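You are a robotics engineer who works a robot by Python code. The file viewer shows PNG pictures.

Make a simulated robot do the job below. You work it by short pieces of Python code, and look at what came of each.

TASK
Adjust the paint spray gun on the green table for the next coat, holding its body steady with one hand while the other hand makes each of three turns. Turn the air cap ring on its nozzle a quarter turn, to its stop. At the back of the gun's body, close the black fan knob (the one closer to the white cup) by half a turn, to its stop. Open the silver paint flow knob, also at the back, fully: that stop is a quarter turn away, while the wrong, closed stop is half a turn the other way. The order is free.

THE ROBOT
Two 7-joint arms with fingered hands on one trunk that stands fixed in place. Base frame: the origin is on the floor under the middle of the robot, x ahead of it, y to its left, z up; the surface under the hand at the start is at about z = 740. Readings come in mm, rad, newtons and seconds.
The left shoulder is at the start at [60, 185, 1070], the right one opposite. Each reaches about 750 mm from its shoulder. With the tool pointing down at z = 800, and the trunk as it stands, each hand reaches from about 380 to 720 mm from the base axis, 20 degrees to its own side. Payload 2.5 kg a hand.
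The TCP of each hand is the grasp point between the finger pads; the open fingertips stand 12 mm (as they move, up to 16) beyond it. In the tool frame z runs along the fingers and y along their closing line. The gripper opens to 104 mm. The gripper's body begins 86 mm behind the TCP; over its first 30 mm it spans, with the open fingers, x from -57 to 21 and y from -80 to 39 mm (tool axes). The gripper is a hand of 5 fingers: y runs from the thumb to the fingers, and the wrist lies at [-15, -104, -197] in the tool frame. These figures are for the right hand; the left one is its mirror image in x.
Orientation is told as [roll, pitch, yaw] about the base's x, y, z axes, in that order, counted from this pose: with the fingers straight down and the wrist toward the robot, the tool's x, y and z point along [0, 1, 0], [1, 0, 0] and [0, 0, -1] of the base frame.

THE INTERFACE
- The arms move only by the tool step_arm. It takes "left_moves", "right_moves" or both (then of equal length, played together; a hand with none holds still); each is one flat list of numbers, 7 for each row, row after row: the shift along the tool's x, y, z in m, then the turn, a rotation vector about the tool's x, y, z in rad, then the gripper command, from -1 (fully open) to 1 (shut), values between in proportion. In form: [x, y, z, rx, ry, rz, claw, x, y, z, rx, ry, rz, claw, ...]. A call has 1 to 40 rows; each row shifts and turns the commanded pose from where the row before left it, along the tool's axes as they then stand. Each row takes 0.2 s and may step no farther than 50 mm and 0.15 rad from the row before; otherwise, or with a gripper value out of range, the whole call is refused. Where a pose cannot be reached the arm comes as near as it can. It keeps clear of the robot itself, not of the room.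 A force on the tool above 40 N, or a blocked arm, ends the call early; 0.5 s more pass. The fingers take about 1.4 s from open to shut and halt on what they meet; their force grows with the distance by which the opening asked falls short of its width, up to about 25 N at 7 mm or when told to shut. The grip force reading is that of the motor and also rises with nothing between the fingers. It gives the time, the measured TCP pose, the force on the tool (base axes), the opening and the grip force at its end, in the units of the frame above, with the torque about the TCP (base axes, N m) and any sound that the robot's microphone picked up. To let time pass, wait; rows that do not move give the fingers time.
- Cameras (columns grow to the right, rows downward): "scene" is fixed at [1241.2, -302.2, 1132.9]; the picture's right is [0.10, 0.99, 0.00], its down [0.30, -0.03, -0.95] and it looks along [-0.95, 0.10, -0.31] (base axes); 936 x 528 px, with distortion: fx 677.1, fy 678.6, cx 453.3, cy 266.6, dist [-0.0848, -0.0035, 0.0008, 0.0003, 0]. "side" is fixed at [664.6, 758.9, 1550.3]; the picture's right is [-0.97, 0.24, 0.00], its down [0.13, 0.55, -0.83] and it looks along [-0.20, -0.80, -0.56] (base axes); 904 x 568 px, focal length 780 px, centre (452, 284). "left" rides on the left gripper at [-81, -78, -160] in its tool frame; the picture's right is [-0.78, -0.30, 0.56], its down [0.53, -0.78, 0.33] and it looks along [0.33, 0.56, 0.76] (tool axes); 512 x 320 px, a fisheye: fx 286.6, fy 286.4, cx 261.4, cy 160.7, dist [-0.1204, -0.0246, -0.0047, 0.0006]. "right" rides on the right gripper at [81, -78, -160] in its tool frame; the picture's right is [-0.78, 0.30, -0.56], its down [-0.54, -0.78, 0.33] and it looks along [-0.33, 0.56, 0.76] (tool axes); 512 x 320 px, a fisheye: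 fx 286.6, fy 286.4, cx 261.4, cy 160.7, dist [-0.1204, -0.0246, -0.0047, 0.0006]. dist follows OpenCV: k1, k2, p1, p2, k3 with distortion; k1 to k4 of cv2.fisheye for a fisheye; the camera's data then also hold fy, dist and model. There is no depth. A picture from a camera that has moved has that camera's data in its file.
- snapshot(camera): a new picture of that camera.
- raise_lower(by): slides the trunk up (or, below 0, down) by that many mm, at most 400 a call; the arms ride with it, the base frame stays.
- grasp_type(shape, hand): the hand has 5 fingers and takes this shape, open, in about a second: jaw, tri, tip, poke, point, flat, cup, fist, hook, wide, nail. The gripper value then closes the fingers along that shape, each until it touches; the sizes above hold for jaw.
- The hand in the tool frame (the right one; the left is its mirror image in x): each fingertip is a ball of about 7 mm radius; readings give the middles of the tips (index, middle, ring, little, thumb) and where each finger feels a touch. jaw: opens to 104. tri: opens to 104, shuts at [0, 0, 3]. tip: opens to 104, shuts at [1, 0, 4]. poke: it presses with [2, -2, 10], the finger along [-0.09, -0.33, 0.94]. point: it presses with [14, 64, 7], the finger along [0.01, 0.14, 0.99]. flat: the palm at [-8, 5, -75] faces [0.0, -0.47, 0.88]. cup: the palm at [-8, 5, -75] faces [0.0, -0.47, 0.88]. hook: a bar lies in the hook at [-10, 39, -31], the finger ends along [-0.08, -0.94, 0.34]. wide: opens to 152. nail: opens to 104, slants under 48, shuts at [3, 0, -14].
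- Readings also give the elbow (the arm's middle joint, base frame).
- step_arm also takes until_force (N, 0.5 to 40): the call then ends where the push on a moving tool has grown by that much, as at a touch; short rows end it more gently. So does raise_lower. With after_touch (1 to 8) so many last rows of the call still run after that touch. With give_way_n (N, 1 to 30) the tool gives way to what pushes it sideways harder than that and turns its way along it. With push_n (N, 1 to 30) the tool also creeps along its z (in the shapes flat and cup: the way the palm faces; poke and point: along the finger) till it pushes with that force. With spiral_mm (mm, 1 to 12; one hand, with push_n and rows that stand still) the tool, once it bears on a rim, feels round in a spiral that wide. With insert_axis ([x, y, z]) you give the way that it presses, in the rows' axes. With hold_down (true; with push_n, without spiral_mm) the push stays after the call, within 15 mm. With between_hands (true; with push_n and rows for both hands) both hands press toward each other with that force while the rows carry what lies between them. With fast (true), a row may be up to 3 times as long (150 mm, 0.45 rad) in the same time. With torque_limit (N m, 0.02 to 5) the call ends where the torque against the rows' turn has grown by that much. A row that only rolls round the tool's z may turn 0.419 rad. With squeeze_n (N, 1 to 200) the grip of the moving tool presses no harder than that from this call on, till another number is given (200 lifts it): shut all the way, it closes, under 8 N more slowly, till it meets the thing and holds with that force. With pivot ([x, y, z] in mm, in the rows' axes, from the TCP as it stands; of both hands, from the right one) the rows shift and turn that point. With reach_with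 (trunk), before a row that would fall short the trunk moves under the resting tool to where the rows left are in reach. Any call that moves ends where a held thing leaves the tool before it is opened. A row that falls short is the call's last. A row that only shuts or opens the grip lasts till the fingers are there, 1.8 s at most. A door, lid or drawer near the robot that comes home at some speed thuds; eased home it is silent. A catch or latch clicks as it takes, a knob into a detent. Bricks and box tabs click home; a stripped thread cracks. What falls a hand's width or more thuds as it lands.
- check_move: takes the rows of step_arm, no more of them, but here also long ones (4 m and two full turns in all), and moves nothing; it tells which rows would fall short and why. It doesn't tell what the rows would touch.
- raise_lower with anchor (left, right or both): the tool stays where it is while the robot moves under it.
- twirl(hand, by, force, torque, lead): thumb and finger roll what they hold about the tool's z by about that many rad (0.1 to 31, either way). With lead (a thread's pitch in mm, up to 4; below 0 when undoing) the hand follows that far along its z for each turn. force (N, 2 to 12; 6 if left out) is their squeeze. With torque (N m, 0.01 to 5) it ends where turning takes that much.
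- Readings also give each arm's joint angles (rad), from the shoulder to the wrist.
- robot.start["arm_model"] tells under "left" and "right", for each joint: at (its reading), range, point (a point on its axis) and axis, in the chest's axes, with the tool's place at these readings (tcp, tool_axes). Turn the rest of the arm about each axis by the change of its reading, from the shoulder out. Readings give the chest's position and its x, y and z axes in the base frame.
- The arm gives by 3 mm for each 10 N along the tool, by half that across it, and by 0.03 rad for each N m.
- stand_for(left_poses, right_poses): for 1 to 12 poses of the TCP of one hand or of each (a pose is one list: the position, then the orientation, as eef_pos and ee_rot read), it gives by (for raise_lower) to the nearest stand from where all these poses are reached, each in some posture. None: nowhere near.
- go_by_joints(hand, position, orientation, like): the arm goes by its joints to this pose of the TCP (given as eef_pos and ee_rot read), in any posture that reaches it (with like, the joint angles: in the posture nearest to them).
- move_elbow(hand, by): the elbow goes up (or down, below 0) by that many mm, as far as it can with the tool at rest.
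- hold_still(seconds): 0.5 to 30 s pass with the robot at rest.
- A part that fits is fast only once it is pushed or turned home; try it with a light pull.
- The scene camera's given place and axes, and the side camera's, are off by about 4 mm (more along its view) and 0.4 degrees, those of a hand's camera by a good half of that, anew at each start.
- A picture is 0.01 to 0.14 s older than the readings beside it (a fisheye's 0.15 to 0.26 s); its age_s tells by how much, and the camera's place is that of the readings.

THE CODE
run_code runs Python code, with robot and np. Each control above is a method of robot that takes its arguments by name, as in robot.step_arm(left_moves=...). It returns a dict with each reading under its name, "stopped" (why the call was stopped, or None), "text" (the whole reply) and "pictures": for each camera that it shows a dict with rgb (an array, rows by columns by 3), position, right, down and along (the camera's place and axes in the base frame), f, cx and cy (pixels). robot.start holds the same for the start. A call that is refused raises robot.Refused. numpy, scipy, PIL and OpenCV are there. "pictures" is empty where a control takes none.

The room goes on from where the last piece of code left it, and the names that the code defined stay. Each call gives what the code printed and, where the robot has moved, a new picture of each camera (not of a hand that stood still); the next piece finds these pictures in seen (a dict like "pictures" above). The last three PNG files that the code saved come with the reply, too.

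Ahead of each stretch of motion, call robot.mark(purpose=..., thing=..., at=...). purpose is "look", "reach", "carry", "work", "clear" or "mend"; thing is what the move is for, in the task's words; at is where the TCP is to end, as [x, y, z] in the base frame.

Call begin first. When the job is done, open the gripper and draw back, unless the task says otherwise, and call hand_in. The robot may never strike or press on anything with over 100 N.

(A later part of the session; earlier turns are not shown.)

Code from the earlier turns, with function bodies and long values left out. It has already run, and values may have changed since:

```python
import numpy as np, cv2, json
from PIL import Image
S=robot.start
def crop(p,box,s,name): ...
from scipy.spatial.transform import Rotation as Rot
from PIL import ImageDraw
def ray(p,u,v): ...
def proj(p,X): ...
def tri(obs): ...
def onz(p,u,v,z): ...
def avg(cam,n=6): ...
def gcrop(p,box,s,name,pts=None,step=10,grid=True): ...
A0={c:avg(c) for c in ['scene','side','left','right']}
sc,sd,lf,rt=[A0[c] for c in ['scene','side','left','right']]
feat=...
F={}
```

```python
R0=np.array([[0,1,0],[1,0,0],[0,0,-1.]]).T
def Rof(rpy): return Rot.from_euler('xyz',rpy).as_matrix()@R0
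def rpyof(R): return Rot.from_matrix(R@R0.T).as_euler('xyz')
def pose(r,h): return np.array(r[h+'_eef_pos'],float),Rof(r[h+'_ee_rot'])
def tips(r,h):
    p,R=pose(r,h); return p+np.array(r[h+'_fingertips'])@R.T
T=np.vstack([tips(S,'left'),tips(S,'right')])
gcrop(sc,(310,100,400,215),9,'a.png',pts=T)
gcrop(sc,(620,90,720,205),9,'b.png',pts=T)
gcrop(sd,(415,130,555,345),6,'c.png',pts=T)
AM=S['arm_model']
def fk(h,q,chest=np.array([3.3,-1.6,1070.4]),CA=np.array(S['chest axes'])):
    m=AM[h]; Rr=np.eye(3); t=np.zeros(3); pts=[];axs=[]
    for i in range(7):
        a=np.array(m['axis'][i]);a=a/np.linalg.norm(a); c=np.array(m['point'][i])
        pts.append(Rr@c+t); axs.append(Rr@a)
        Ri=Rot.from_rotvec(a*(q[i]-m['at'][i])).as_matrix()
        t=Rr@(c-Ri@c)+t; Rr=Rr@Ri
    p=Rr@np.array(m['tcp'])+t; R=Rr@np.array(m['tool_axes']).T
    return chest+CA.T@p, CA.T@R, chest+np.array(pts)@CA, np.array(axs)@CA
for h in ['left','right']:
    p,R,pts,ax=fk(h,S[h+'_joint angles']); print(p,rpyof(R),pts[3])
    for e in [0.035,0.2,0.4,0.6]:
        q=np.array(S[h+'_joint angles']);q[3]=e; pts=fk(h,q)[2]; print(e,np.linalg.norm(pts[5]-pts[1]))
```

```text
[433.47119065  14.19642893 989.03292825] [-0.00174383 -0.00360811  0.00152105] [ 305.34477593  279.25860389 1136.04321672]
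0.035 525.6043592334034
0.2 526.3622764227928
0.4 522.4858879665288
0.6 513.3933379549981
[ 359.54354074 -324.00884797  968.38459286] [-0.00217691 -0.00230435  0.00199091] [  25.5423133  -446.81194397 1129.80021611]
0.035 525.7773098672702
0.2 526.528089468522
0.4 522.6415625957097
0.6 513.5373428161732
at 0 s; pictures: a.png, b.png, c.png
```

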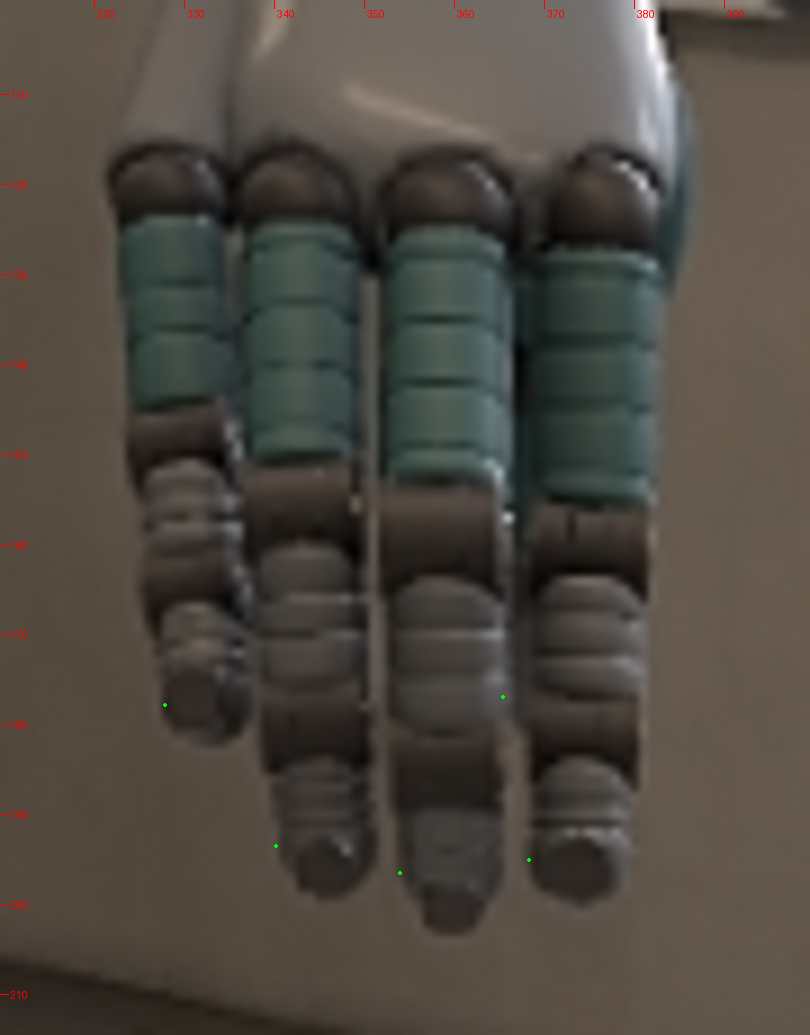

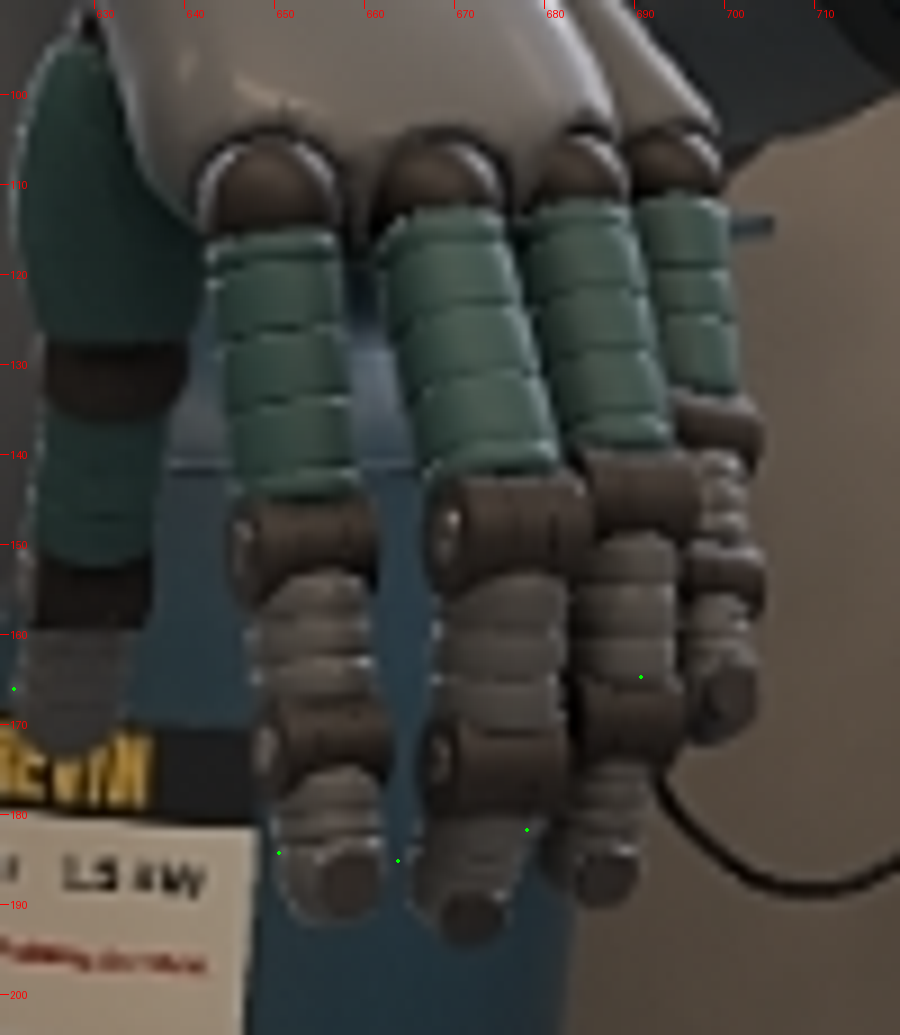

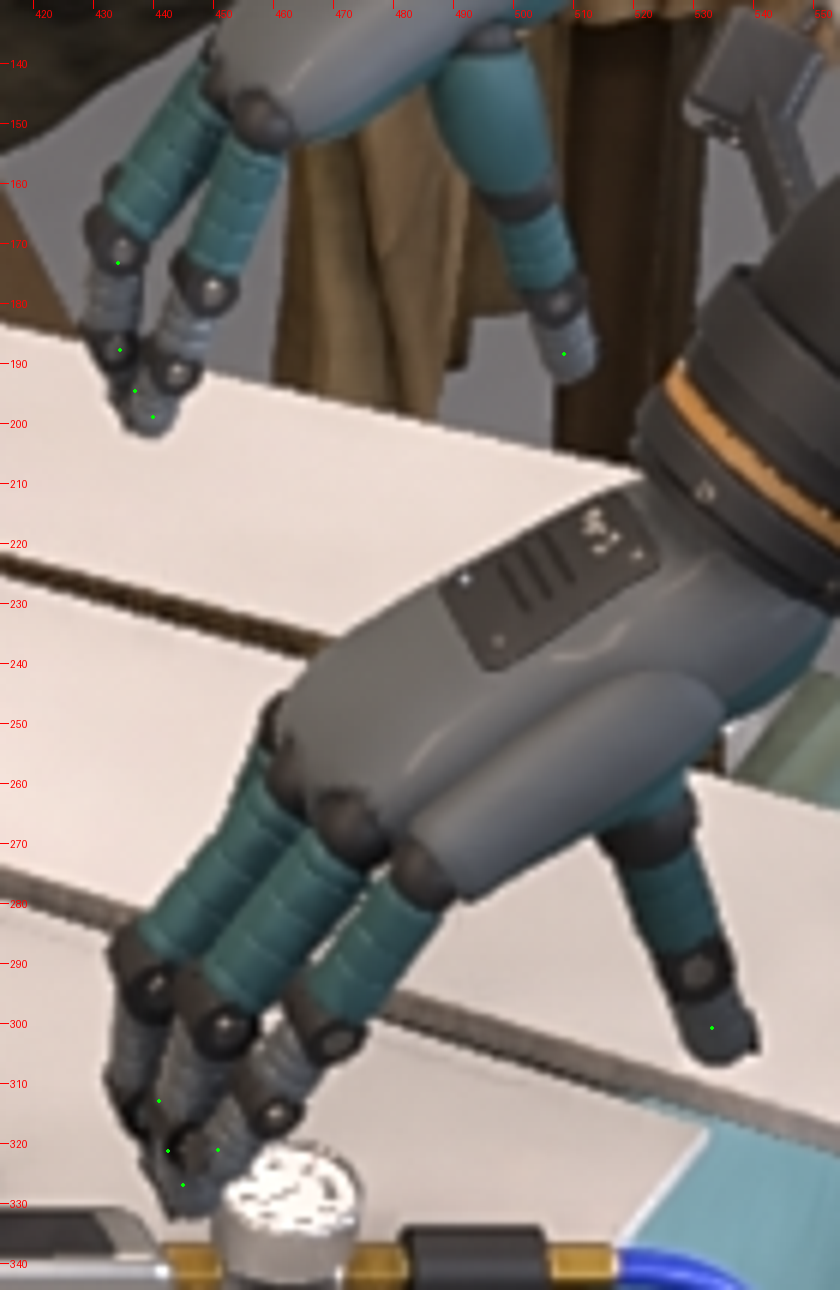

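```python
from scipy.optimize import least_squares
def adj(p,d):
    q=dict(p); Rm=Rot.from_rotvec(d[3:6]).as_matrix()
    q['position']=np.array(p['position'])+d[:3]
    for k in ['right','down','along']: q[k]=Rm@np.array(p[k])
    return q
TL=tips(S,'left');TR=tips(S,'right')
known=[('scene',TR[0],373.8,194.3),('scene',TR[1],359.5,196.7),('scene',TR[2],345.7,193.7),('scene',TR[3],332.5,177),
('scene',TL[0],656,186),('scene',TL[1],671.3,188),('scene',TL[2],685,184.5),('scene',TL[3],698.5,166.5),('scene',TL[4],627.3,167.5),
('side',TR[0],439.5,198),('side',TR[4],508.7,188.3),('side',TL[4],534,301.3),('side',TL[2],445,327.3)]
names={id(sc):'scene',id(sd):'side',id(lf):'left',id(rt):'right'}
cams=['scene','side','left','right']
keys=[k for k in feat if len(feat[k])>1]
def res(x):
    C={c:adj(A0[c],x[6*i:6*i+6]) for i,c in enumerate(cams)}
    r=[]
    for j,k in enumerate(keys):
        X=x[24+3*j:27+3*j]
        for p,u,v in feat[k]: r+=list((proj(C[names[id(p)]],X)[0]-[u,v])/0.8)
    for c,X,u,v in known: r+=list((proj(C[c],X)[0]-[u,v])/1.0)
    for i,c in enumerate(cams):
        s=1 if i<2 else .55
        r+=list(x[6*i:6*i+3]/(4*s))+list(x[6*i+3:6*i+6]/(0.007*s))
    return np.array(r)
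x0=np.concatenate([np.zeros(24)]+[F[k] for k in keys])
sol=least_squares(res,x0,loss='soft_l1',x_scale=np.concatenate([np.tile([1,1,1,.002,.002,.002],4),np.ones(3*len(keys))]))
D={c:sol.x[6*i:6*i+6] for i,c in enumerate(cams)}
np.set_printoptions(suppress=True,precision=4,linewidth=150)
for c in cams: print(c,D[c])
G={k:sol.x[24+3*j:27+3*j] for j,k in enumerate(keys)}
for k in keys: print(k,G[k].round(1))
print(np.sqrt(np.mean(sol.fun**2)))
C0={c:adj(A0[c],D[c]) for c in cams}
def rect(p,z,x0,x1,y0,y1,s,name):
    xs=np.arange(x1,x0,-1/s); ys=np.arange(y1,y0,-1/s)
    XX,YY=np.meshgrid(xs,ys,indexing='ij')
    uv=proj(p,np.stack([XX.ravel(),YY.ravel(),np.full(XX.size,z)],1)).reshape(*XX.shape,2).astype(np.float32)
    im=Image.fromarray(cv2.remap(p['rgb'],uv[...,0],uv[...,1],cv2.INTER_CUBIC)); d=ImageDraw.Draw(im)
    for x in range(int(x0)//20*20+20,int(x1),20):
        d.line([0,(x1-x)*s,im.width,(x1-x)*s],fill=(255,120,120)); d.text((2,(x1-x)*s),str(x),fill=(255,0,0))
    for y in range(int(y0)//20*20+20,int(y1),20):
        d.line([(y1-y)*s,0,(y1-y)*s,im.height],fill=(255,120,120)); d.text(((y1-y)*s+2,2),str(y),fill=(255,0,0))
    im.save(name)
rect(C0['right'],778,380,700,-380,-140,4,'a.png')
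rect(C0['left'],778,380,700,-380,-140,4,'b.png')
```

```text
scene [-5.4399 -3.2876  0.3465  0.0064 -0.0017  0.0049]
side [ 0.7762  0.7942  2.5955  0.0015 -0.0005  0.    ]
left [-6.0661 -0.4616  4.5145 -0.0018  0.0019  0.0008]
right [ 0.7379 -1.6851 -0.4751 -0.001  -0.0002 -0.0011]
gauge [ 412.  -198.9  793.7]
body_top_rear [ 597.3 -199.2  791.2]
body_bot_rear [ 554.8 -203.5  787.5]
trig_tip [ 478.  -284.6  785.9]
trig_knee [ 511.  -271.7  788.9]
pad_tf [ 530.4 -222.5  789.2]
pad_tb [ 529.7 -204.8  787.8]
pad_bf [ 462.7 -214.   783.7]
pad_bb [ 460.5 -197.6  781.6]
silver_end [ 562.3 -170.5  776.8]
black_end [ 588.9 -177.   779. ]
horn_top [ 576.6 -343.1  802.9]
hook_end [ 617.7 -190.   783.2]
lidnub [ 750.8 -221.5  794.3]
board_c1 [ 271.5 -257.8  744.3]
board_c2 [528.8  14.8 744.3]
board_c3 [ 592.2 -557.9  744.3]
0.6165494114522593
at 0 s; pictures: a.png, b.png
```

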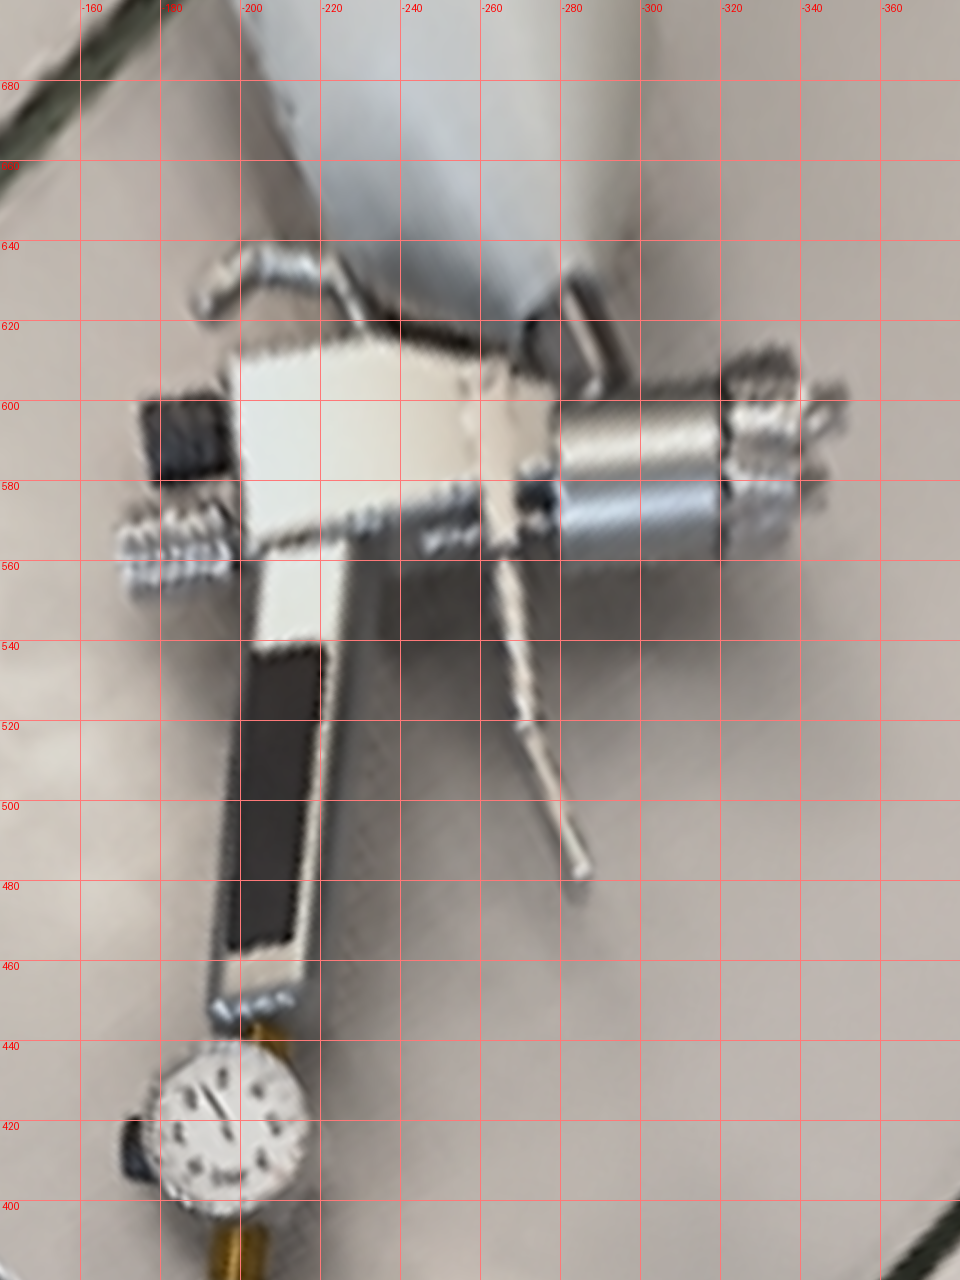

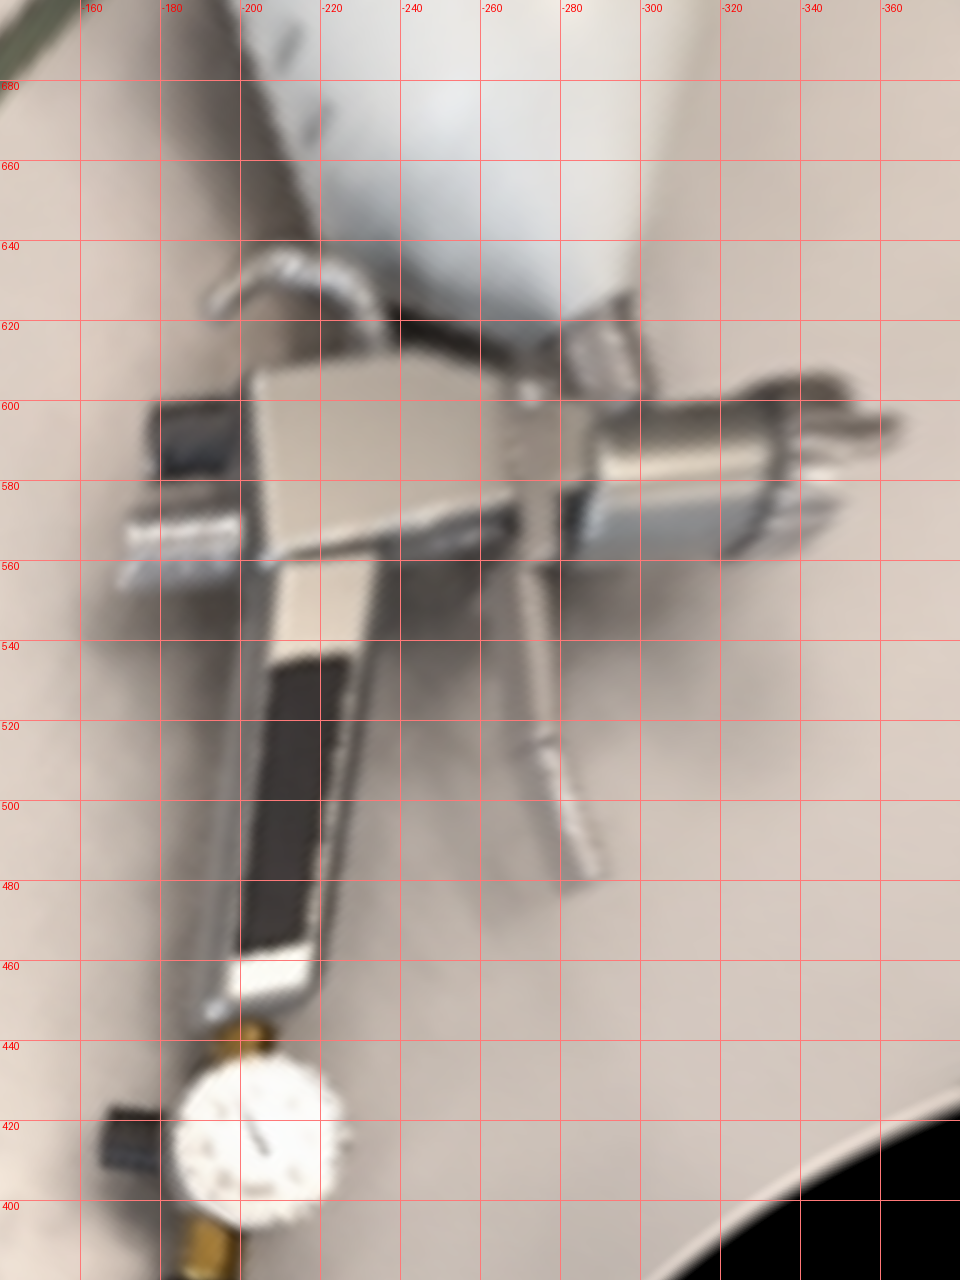

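```python
def unit(v): v=np.array(v,float); return v/np.linalg.norm(v)
a=unit([0.089,-0.993,0.074]); u=np.array([0.991,0.095,0.08]); u=unit(u-a*(a@u)); n=np.cross(a,u)
O=G['silver_end']+a*28
print(a,u,n,O)
def g2w(*c): return O+np.array(c,float)@np.array([a,u,n])
def w2g(X): return (np.array(X)-O)@np.array([a,u,n]).T
for k in keys: print(k,w2g(G[k]).round(1))
def circ(aa,uu,r,N=40): return [g2w(aa,uu+r*np.cos(t),r*np.sin(t)) for t in np.linspace(0,2*np.pi,N,endpoint=False)]
def wire(): return np.array(circ(-28,0,9,20)+circ(-3,0,9,20)+circ(-21.5,26,9,20)+circ(-3,26,9,20)+circ(123,0,18)+circ(82,0,15)+circ(138,0,18))
W=wire()
gcrop(C0['scene'],(345,350,520,415),8,'a.png',pts=W)
gcrop(C0['side'],(325,280,400,375),11,'b.png',pts=W)
gcrop(C0['right'],(140,50,255,135),11,'c.png',pts=W)
```

```text
[ 0.089  -0.9933  0.074 ] [0.9923 0.0949 0.0801] [-0.0866  0.0663  0.994 ] [ 564.7841 -198.3347  778.8456]
gauge [ -12.  -150.4   28. ]
body_top_rear [ 4.6 33.2  9.4]
body_bot_rear [ 4.9 -9.7  9.1]
trig_tip [ 78.5 -93.8   8.8]
trig_knee [ 68.9 -59.5   9.8]
pad_tf [ 21.8 -35.6  11.7]
pad_tb [  4.  -34.8  11.5]
pad_bf [   6.8 -102.4   12.7]
pad_bb [  -9.8 -103.1   11.8]
silver_end [-28.   0.  -0.]
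black_end [-19.   26.   -0.5]
horn_top [146.7  -0.1  13.3]
hook_end [-3.3 53.6  0.3]
lidnub [ 40.8 183.6  -2.2]
board_c1 [  30.4 -299.4  -12.9]
board_c2 [-217.5  -18.2  -17. ]
board_c3 [357.1  -9.6 -60.6]
at 0 s; pictures: a.png, b.png, c.png
```

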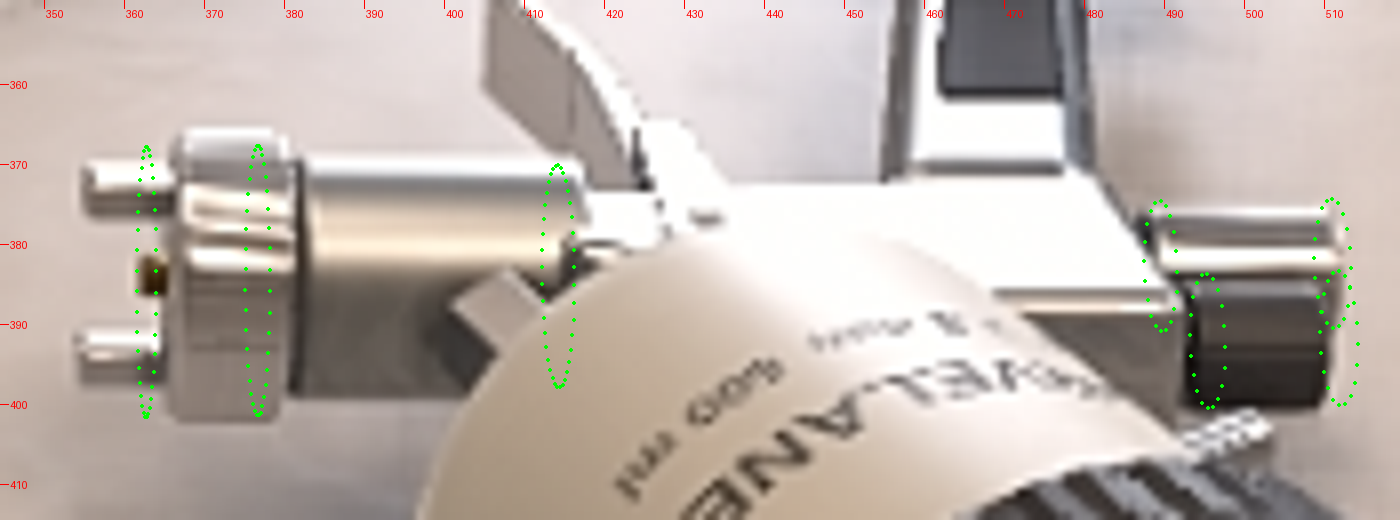

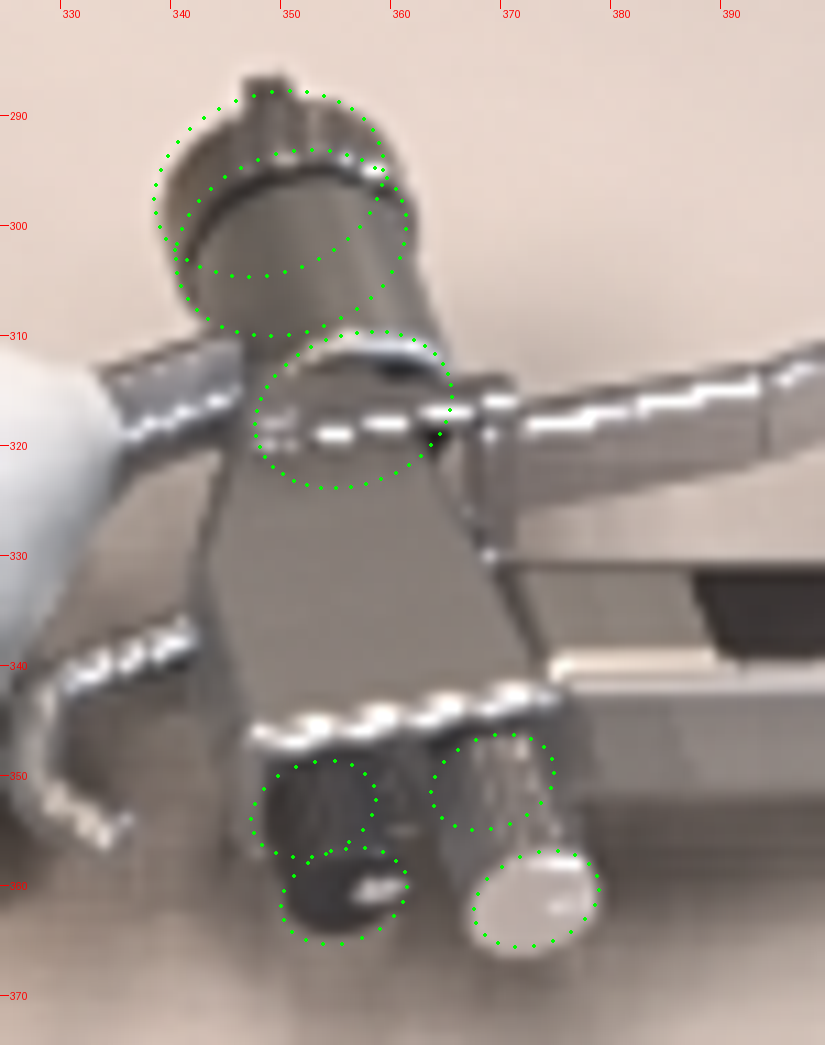

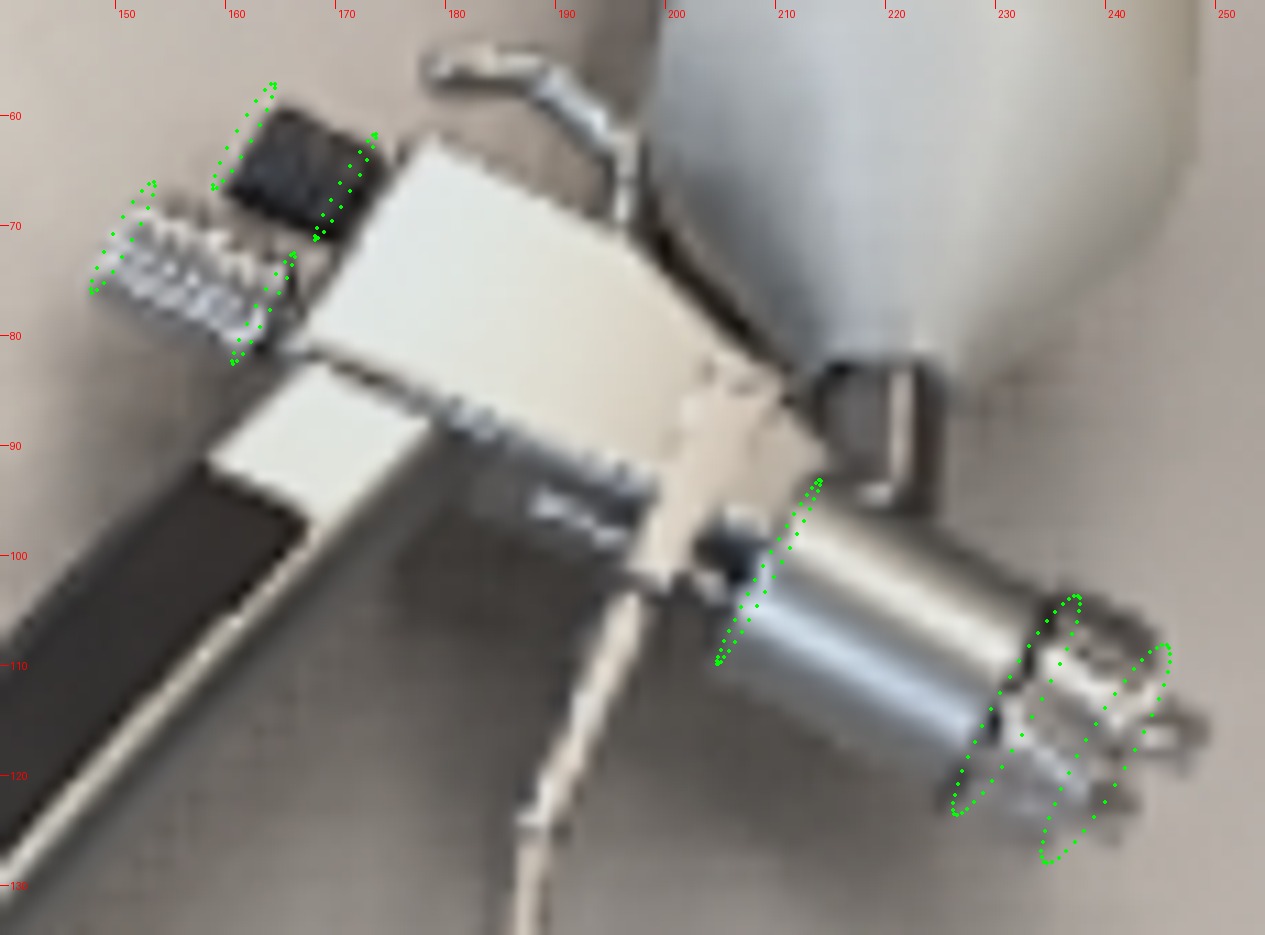

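```python
robot.mark(purpose='reach',thing='air cap ring',at=g2w(128,0,0).round().tolist())
r=robot.grasp_type(shape='tip',hand='right'); print(r['text'])
B={c:avg(c,4) for c in ['scene','side','right']}
T=tips(r,'right')
gcrop(adj(B['scene'],D['scene']),(290,0,460,215),5,'a.png',pts=T)
gcrop(adj(B['side'],D['side']),(415,30,585,215),6,'b.png',pts=T)
gcrop(adj(B['right'],D['right']),(190,80,512,320),4,'c.png',pts=T)
```

```text
t: 0.9
left_eef_pos: [436.6, 12.6, 987.3]
left_ee_rot: [0.003, 0.002, 0.001]
left_wrist_force: [-0.5, -0.2, -0.3]
left_torque: [-0.01, 0.01, -0.01]
left_gripper_width: 103.6
left_finger_force: 0.1
left_shape: jaw
left_fingertips: [[-5.1, 57.8, 3.0], [10.5, 59.5, 4.0], [27.5, 60.4, -0.1], [42.9, 57.0, -19.3], [0.2, -59.0, 1.2]]
left_joint angles: [1.817, 0.428, -1.396, 1.934, 1.23, -1.698, 1.454]
left_elbow: [304.9, 276.7, 1134.4]
right_eef_pos: [361.2, -326.4, 966.3]
right_ee_rot: [0.003, 0.003, -0.002]
right_wrist_force: [-0.4, -0.1, 0.6]
right_torque: [-0.02, -0.03, -0.02]
right_gripper_width: 98.4
right_finger_force: 0.0
right_shape: tip
right_fingertips: [[-0.8, 58.0, 2.1], [-8.9, -3.4, -42.2], [-25.3, -7.4, -53.2], [-36.5, -8.4, -55.0], [0.0, -58.2, 1.9]]
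right_joint angles: [0.787, 1.855, -0.497, 2.238, -1.555, 1.124, -2.569]
right_elbow: [27.2, -445.2, 1125.7]
trunk travel left (down, up): [-625.0, 225.0]
chest position: [3.2, -1.6, 1070.4]
chest axes: [[1.0, 0.0, -0.0028], [0.0001, 1.0, 0.0015], [0.0028, -0.0015, 1.0]]
at 1 s; pictures: scene, right, side, a.png, b.png, c.png
```

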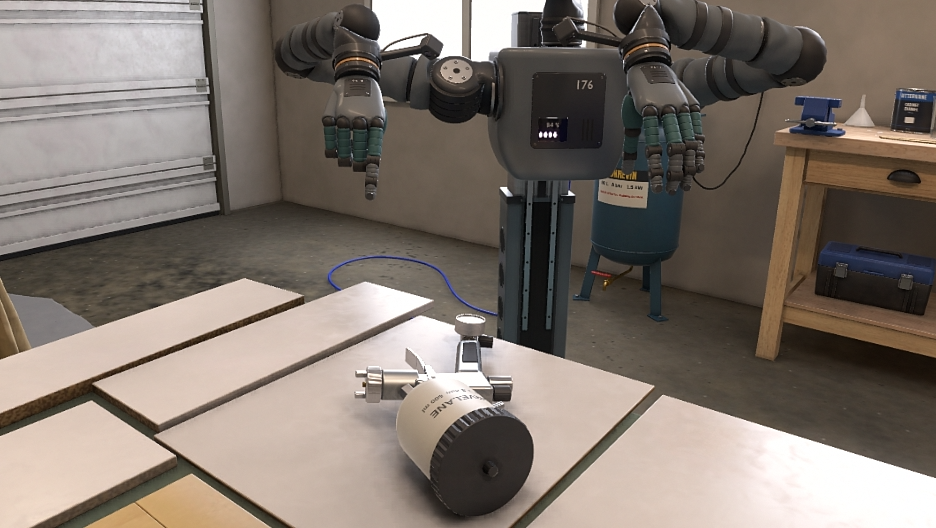

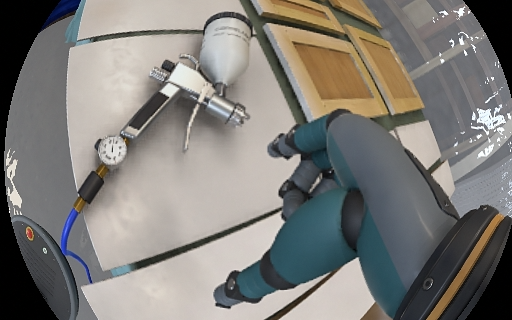

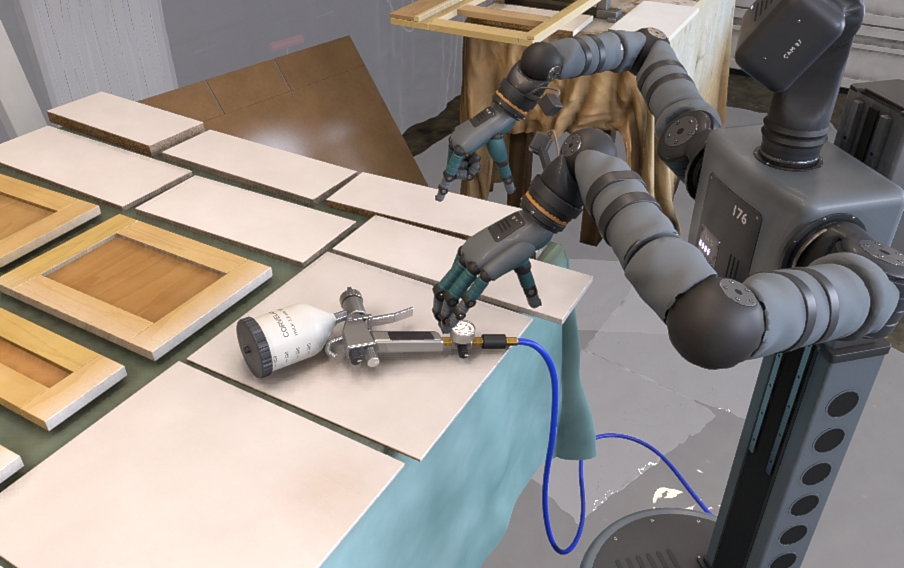

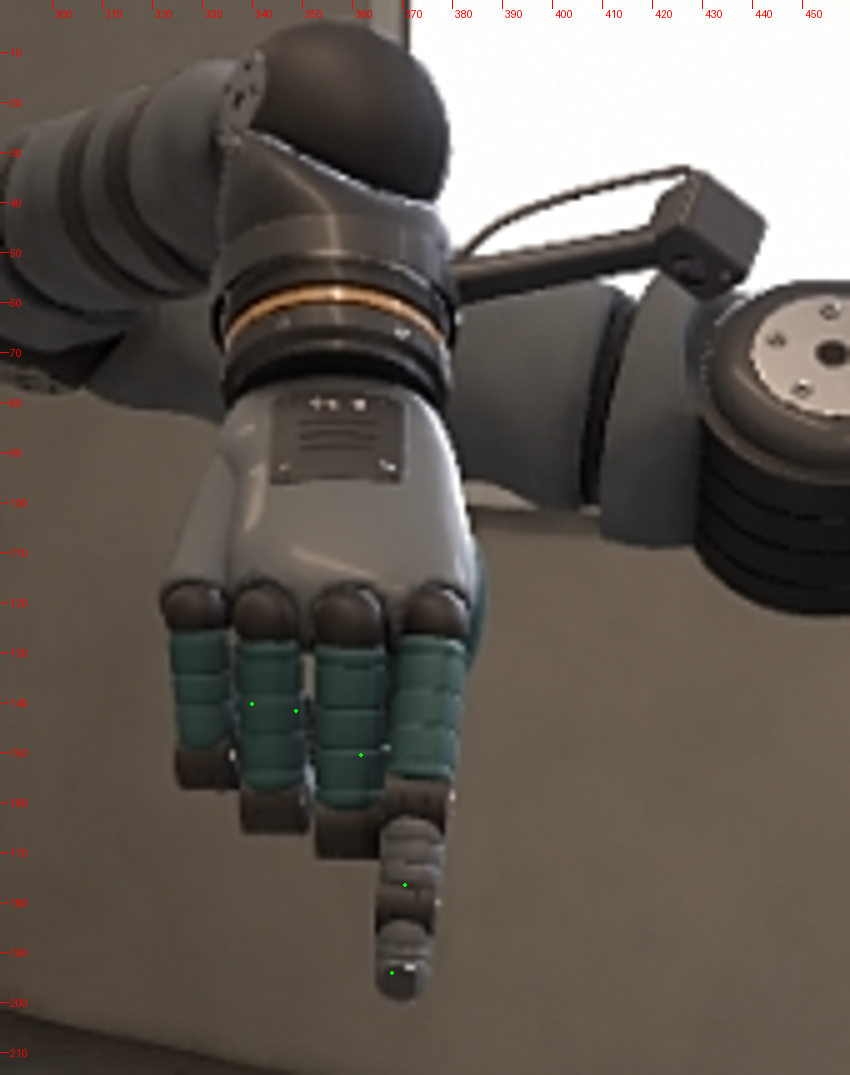

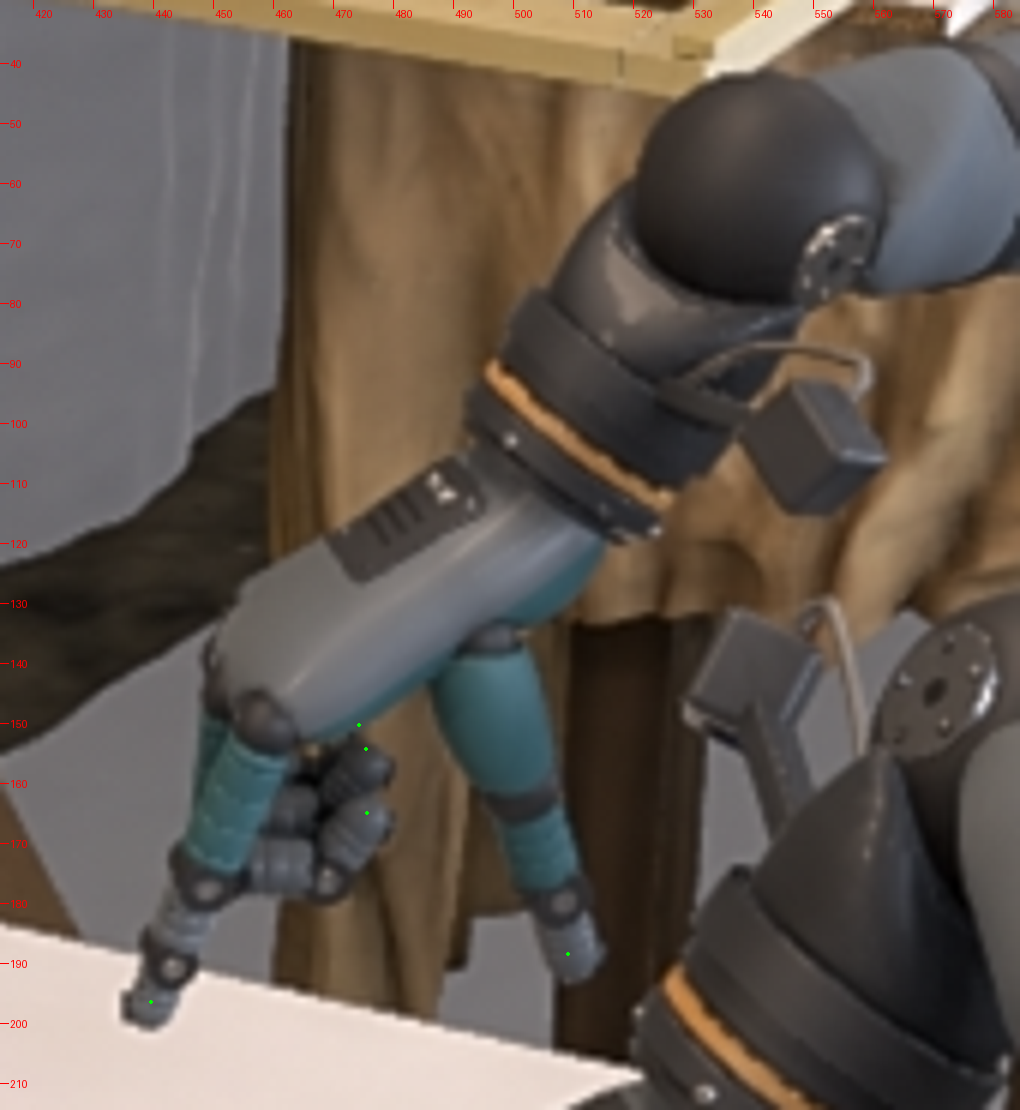

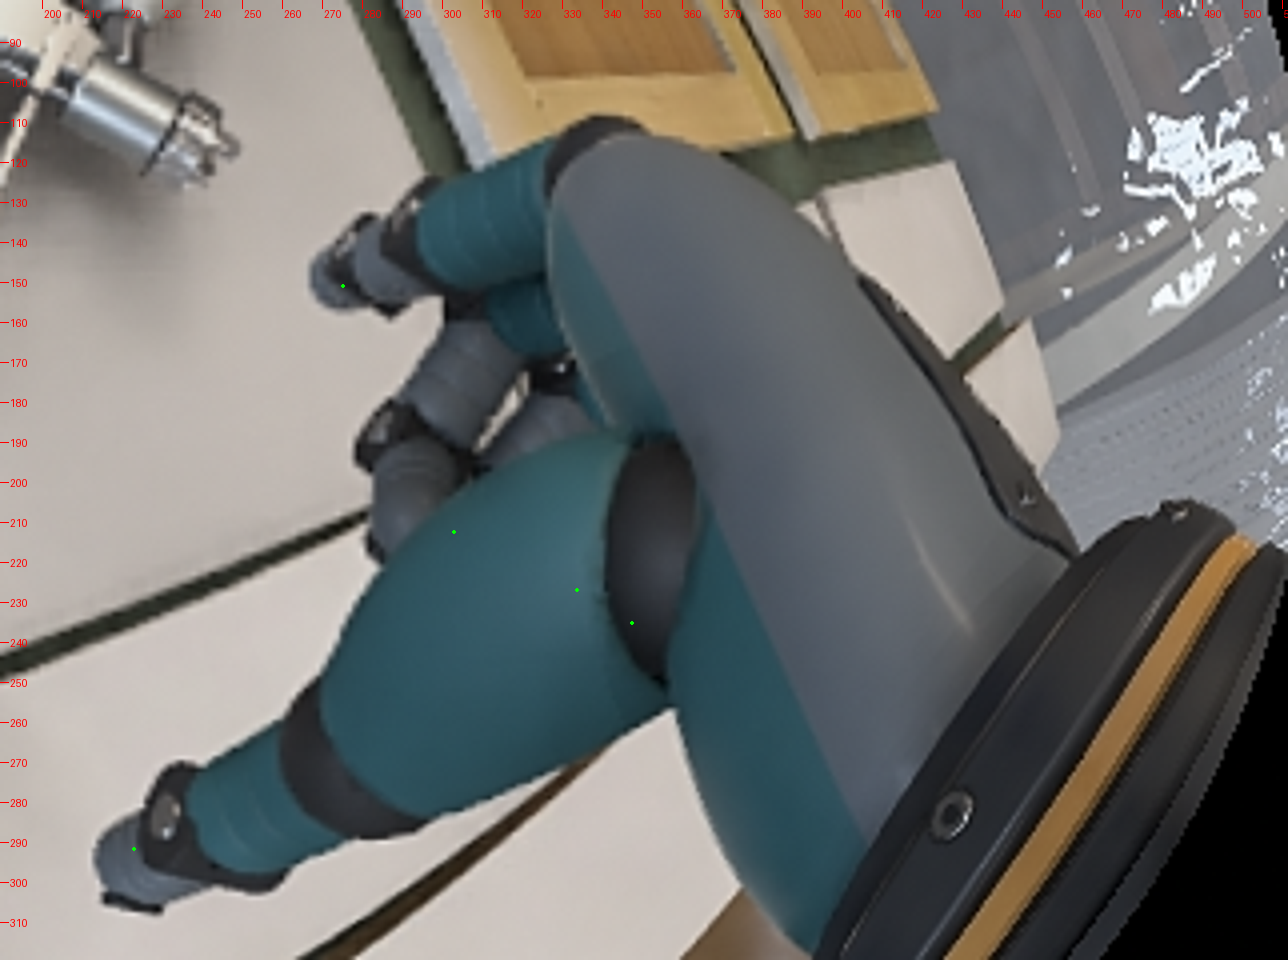

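```python
Bs,Bd,Br=[adj(B[c],D[c]) for c in ['scene','side','right']]
pR,RR=pose(r,'right')
J={'iMCP':[(Bs,376.5,121.5),(Bd,458.5,149),(Br,340,124)],
'iPIP':[(Bs,373,160),(Bd,448.5,175),(Br,297,138)],
'iDIP':[(Bs,370.5,180),(Bd,442.5,188.5),(Br,283,146)],
'mPIP':[(Bs,359,164.5),(Bd,453,170)],
'mDIP':[(Bd,468.5,174.5),(Br,293,191)],
'mMCP':[(Bs,359.5,122),(Bd,454,139)],
'rMCP':[(Bs,343,121)],
'tCMC':[(Bd,495,137),(Br,354,220)],
'tMCP':[(Bd,502,162),(Br,277,270)],
'tIP':[(Bd,507.5,178.5),(Br,241,286)],
'wring':[(Bs,356.5,60),(Bd,512,99)],
'cam':[(Bs,431.5,45),(Bd,549.5,104)]}
for k,o in J.items():
    if len(o)>1:
        X,e=tri(o); print(k,((X-pR)@RR).round(1),e)
```

```text
iMCP [ 10.9  29.2 -82.1] [0.7, 0.6, 0.7]
iPIP [  6.5  45.  -37.6] [0.3, 0.3, 0.4]
iDIP [  2.5  53.5 -13.9] [0.5, 0.6, 0.4]
mPIP [-12.6  33.  -32.8] [3.0, 3.0]
mDIP [ -3.5  10.8 -31.5] [1.8, 1.8]
mMCP [-10.6  31.6 -85.6] [3.9, 3.9]
tCMC [  7.9 -28.6 -95.9] [1.2, 1.2]
tMCP [  1.4 -43.6 -48.1] [0.5, 0.5]
tIP [  0.6 -53.7 -17.5] [0.9, 0.9]
wring [ -12.4  -60.4 -149.9] [4.1, 4.1]
cam [  87.2  -84.6 -172.7] [0.2, 0.2]
at 1 s; pictures: none, as the robot has not moved
```

```python
ZB=744.3
def frame(y,z):
    z=unit(z); y=np.array(y,float); y=unit(y-z*(y@z)); return np.stack([np.cross(y,z),y,z],1)
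def rot(ax,deg): return Rot.from_rotvec(unit(ax)*np.radians(deg)).as_matrix()
def ik(h,p,R,q0,cz):
    lo,hi=np.array(AM[h]['range']).T; ch=np.array([3.2,-1.6,cz])
    def f(q):
        pp,RR_,_,_=fk(h,q,ch)
        return np.concatenate([pp-p,200*Rot.from_matrix(RR_@R.T).as_rotvec(),0.3*(q-q0)])
    s=least_squares(f,np.clip(q0,lo+.03,hi-.03),bounds=(lo+.02,hi-.02),max_nfev=80)
    return s.x,np.linalg.norm(s.fun[:6]),fk(h,s.x,ch)[2]
def hand_spheres(h,w,shape='tip'):
    # right-hand coordinates; w = opening
    t=w/2+7; k=(t-16)/42
    idx=[(11,29,-82,11),(6,32+13*k,-35-2.6*k,9),(3,25+28.5*k,-11-3*k,8),(0.5 if shape=='tip' else 6,t,3,7)]
    th=[(8,-29,-96,13),(3,-30-14*k,-46-2*k,11),(1,-23-31*k,-15-2*k,9),(0,-t,3,7.5)]
    if shape=='tip':
        mid=[(-11,31,-86,11),(-11,33,-33,9),(-9,7,-30,8.5),(-9,-3,-42,7)]
        rg=[(-29,27,-88,10),(-28,28,-39,9),(-26,3,-40,8),(-25,-7,-53,7)]
        li=[(-46,18,-87,10),(-43,19,-49,8),(-39,0,-44,7),(-36,-8,-55,7)]
    else:
        mid=[(-11,31,-86,11),(-11,40+18*k,-38-3*k,9),(-11,28+35*k,-12-3*k,8),(-11,t,4,7)]
        rg=[(-29,27,-88,10),(-28,35+18*k,-40-3*k,9),(-28,26+36*k,-15-3*k,8),(-28,t+1,0,7)]
        li=[(-46,18,-87,10),(-45,24+18*k,-48-5*k,8),(-44,21+32*k,-27-8*k,7),(-42,t+2,-13-6*k,6.5)]
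    ch={'index':idx,'thumb':th,'mid':mid,'ring':rg,'little':li,'palm1':[(5,22,-88,14),(-5,-45,-135,22)],'palm2':[(-42,12,-92,14),(-25,-45,-135,22)],'wrist':[(-15,-55,-140,33),(-15,-104,-197,38)],'cam':[(-10,-70,-160,8),(70,-82,-170,8)],'camb':[(87,-85,-173,21),(87,-85,-173,21)]}
    out={}
    for nme,c in ch.items():
        c=np.array(c,float); s=np.vstack([np.linspace(c[i],c[i+1],7) for i in range(len(c)-1)])
        if h=='left': s[:,0]*=-1
        out[nme]=s
    return out
def place(hs,p,R): return {k:np.c_[p+s[:,:3]@R.T,s[:,3]] for k,s in hs.items()}
def tableclear(ws): 
    d={k:(s[:,2]-s[:,3]).min()-ZB for k,s in ws.items()}; k=min(d,key=d.get); return k,round(d[k],1)
def handclear(w1,w2):
    best=(1e9,)
    for k,s in w1.items():
        for l,t in w2.items():
            d=(np.linalg.norm(s[:,None,:3]-t[None,:,:3],axis=2)-s[:,None,3]-t[None,:,3]).min()
            if d<best[0]: best=(round(d,1),k,l)
    return best
def ringpose(phi,beta=12,aa=128):
    R=rot(-a,phi)@frame(u,-np.cos(np.radians(beta))*n-np.sin(np.radians(beta))*a)
    return g2w(aa,0,0)-3*R[:,2],R
hdir=unit(14*a+68*u); hperp=np.cross(hdir,n)
print(hdir,hperp)
def handlepose(tr,ty,uu=-68,dn=0):
    R=frame(hperp,-n); R=rot(hperp,tr)@R; R=rot(hdir,ty)@R
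    return g2w(12.9+(uu+35)*14/68,uu,dn)-3*R[:,2],R
qL=np.array(S['left_joint angles']);qR=np.array(S['right_joint angles'])
for cz in [990,940]:
  print('chest',cz)
  for tr,ty in [(0,-20),(10,-10),(15,-10),(20,0),(15,0)]:
    p,R=handlepose(tr,ty); q,e,pts=ik('left',p,R,qL,cz); print(tr,ty,R[:,2].round(2),q.round(2),round(e,1),pts[3].round(),pts[5].round(),handclear(place(hand_spheres('left',27,'jaw'),p,R),place(hand_spheres('right',39),*ringpose(-20))))
  for phi in [-50,-40,-25,0,15,22]:
    p,R=ringpose(phi); q,e,pts=ik('right',p,R,qR,cz); print(phi,q.round(2),round(e,1),pts[3].round(),pts[5].round(),tableclear(place(hand_spheres('right',50),p,R)))
print(tri([(C0['scene'],366,282),(C0['side'],591,278)]), tri([(C0['scene'],433,300),(C0['side'],562,321)]))
```

```text
[ 0.9898 -0.1073  0.0934] [-0.1129 -0.992   0.0563]
chest 990
0 -20 [ 0.04 -0.4  -0.91] [ 1.22 -0.23 -0.89  0.58  1.68 -1.1  -1.28] 0.0 [308. 108. 912.] [518. -37. 917.] (np.float64(82.3), 'ring', 'thumb')
10 -10 [ 0.24 -0.25 -0.94] [ 1.25 -0.12 -1.15  0.93  1.52 -0.93 -0.95] 0.0 [315. 135. 914.] [478. -60. 942.] (np.float64(71.3), 'index', 'camb')
15 -10 [ 0.32 -0.26 -0.91] [ 1.25 -0.06 -1.24  1.07  1.46 -0.82 -0.86] 0.0 [317. 151. 913.] [461. -59. 938.] (np.float64(70.4), 'index', 'camb')
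20 0 [ 0.42 -0.1  -0.9 ] [ 1.39 -0.1  -1.43  1.1   1.36 -0.81 -0.65] 0.0 [323. 139. 945.] [439. -89. 955.] (np.float64(61.1), 'palm1', 'camb')
15 0 [ 0.34 -0.09 -0.94] [ 1.36 -0.15 -1.33  0.97  1.42 -0.92 -0.76] 0.0 [319. 125. 940.] [456. -90. 961.] (np.float64(61.4), 'palm1', 'camb')
-50 [ 0.44  1.19 -0.73  1.51 -2.09 -0.3  -2.92] 0.0 [ 122. -430.  894.] [ 364. -399.  819.] ('thumb', np.float64(10.5))
-40 [ 0.56  1.24 -0.79  1.57 -2.   -0.05 -2.93] 0.0 [ 126. -436.  912.] [ 372. -395.  856.] ('thumb', np.float64(14.1))
-25 [ 0.8   1.23 -0.89  1.56 -1.84  0.35 -2.98] 0.0 [ 144. -434.  927.] [ 395. -389.  908.] ('thumb', np.float64(20.8))
0 [ 1.5   1.07 -1.52  1.29 -1.57  0.81 -2.98] 1.7 [ 207. -412.  981.] [ 460. -377.  976.] ('thumb', np.float64(34.0))
15 [ 1.56  0.88 -1.5   1.04 -1.57  1.12 -2.98] 11.3 [ 248. -380.  989.] [ 502. -361. 1000.] ('index', np.float64(31.3))
22 [ 1.58  0.79 -1.51  0.91 -1.57  1.24 -2.98] 18.7 [ 264. -363.  993.] [ 519. -353. 1006.] ('index', np.float64(27.5))
chest 940
0 -20 [ 0.04 -0.4  -0.91] [ 1.3  -0.21 -0.88  0.66  1.68 -1.14 -1.15] 0.0 [315. 114. 882.] [518. -37. 917.] (np.float64(82.3), 'ring', 'thumb')
10 -10 [ 0.24 -0.25 -0.94] [ 1.35 -0.12 -1.12  0.95  1.53 -1.   -0.88] 0.0 [321. 135. 889.] [478. -60. 942.] (np.float64(71.3), 'index', 'camb')
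15 -10 [ 0.32 -0.26 -0.91] [ 1.35 -0.06 -1.2   1.09  1.48 -0.9  -0.79] 0.0 [323. 151. 888.] [461. -59. 938.] (np.float64(70.4), 'index', 'camb')
20 0 [ 0.42 -0.1  -0.9 ] [ 1.47 -0.1  -1.35  1.11  1.39 -0.92 -0.64] 0.0 [326. 138. 918.] [439. -89. 955.] (np.float64(61.1), 'palm1', 'camb')
15 0 [ 0.34 -0.09 -0.94] [ 1.45 -0.16 -1.26  0.98  1.44 -1.01 -0.73] 0.0 [323. 124. 915.] [456. -90. 961.] (np.float64(61.4), 'palm1', 'camb')
-50 [ 0.45  1.26 -0.64  1.62 -2.   -0.18 -2.96] 0.0 [ 115. -439.  863.] [ 364. -399.  819.] ('thumb', np.float64(10.5))
-40 [ 0.58  1.29 -0.67  1.65 -1.9   0.09 -2.98] 0.0 [ 121. -441.  875.] [ 372. -395.  856.] ('thumb', np.float64(14.1))
-25 [ 0.84  1.24 -0.76  1.6  -1.83  0.52 -2.98] 0.0 [ 145. -436.  884.] [ 395. -389.  908.] ('thumb', np.float64(20.8))
0 [ 1.59  1.06 -1.46  1.28 -1.57  0.96 -2.98] 1.5 [ 208. -412.  945.] [ 460. -377.  976.] ('thumb', np.float64(34.0))
15 [-1.13  2.31  0.98  1.07 -1.17  0.99 -2.98] 17.2 [ 241. -373. 1012.] [ 496. -356. 1000.] ('index', np.float64(31.3))
22 [ 1.68  0.78 -1.5   0.89 -1.57  1.34 -2.98] 20.1 [ 265. -360.  964.] [ 517. -353. 1005.] ('index', np.float64(27.5))
(array([ 130.4, -342.9,  750.9]), [0.5, 0.5]) (array([ 227.4, -233.9,  750.1]), [1.7, 1.7])
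at 1 s; pictures: none, as the robot has not moved
```

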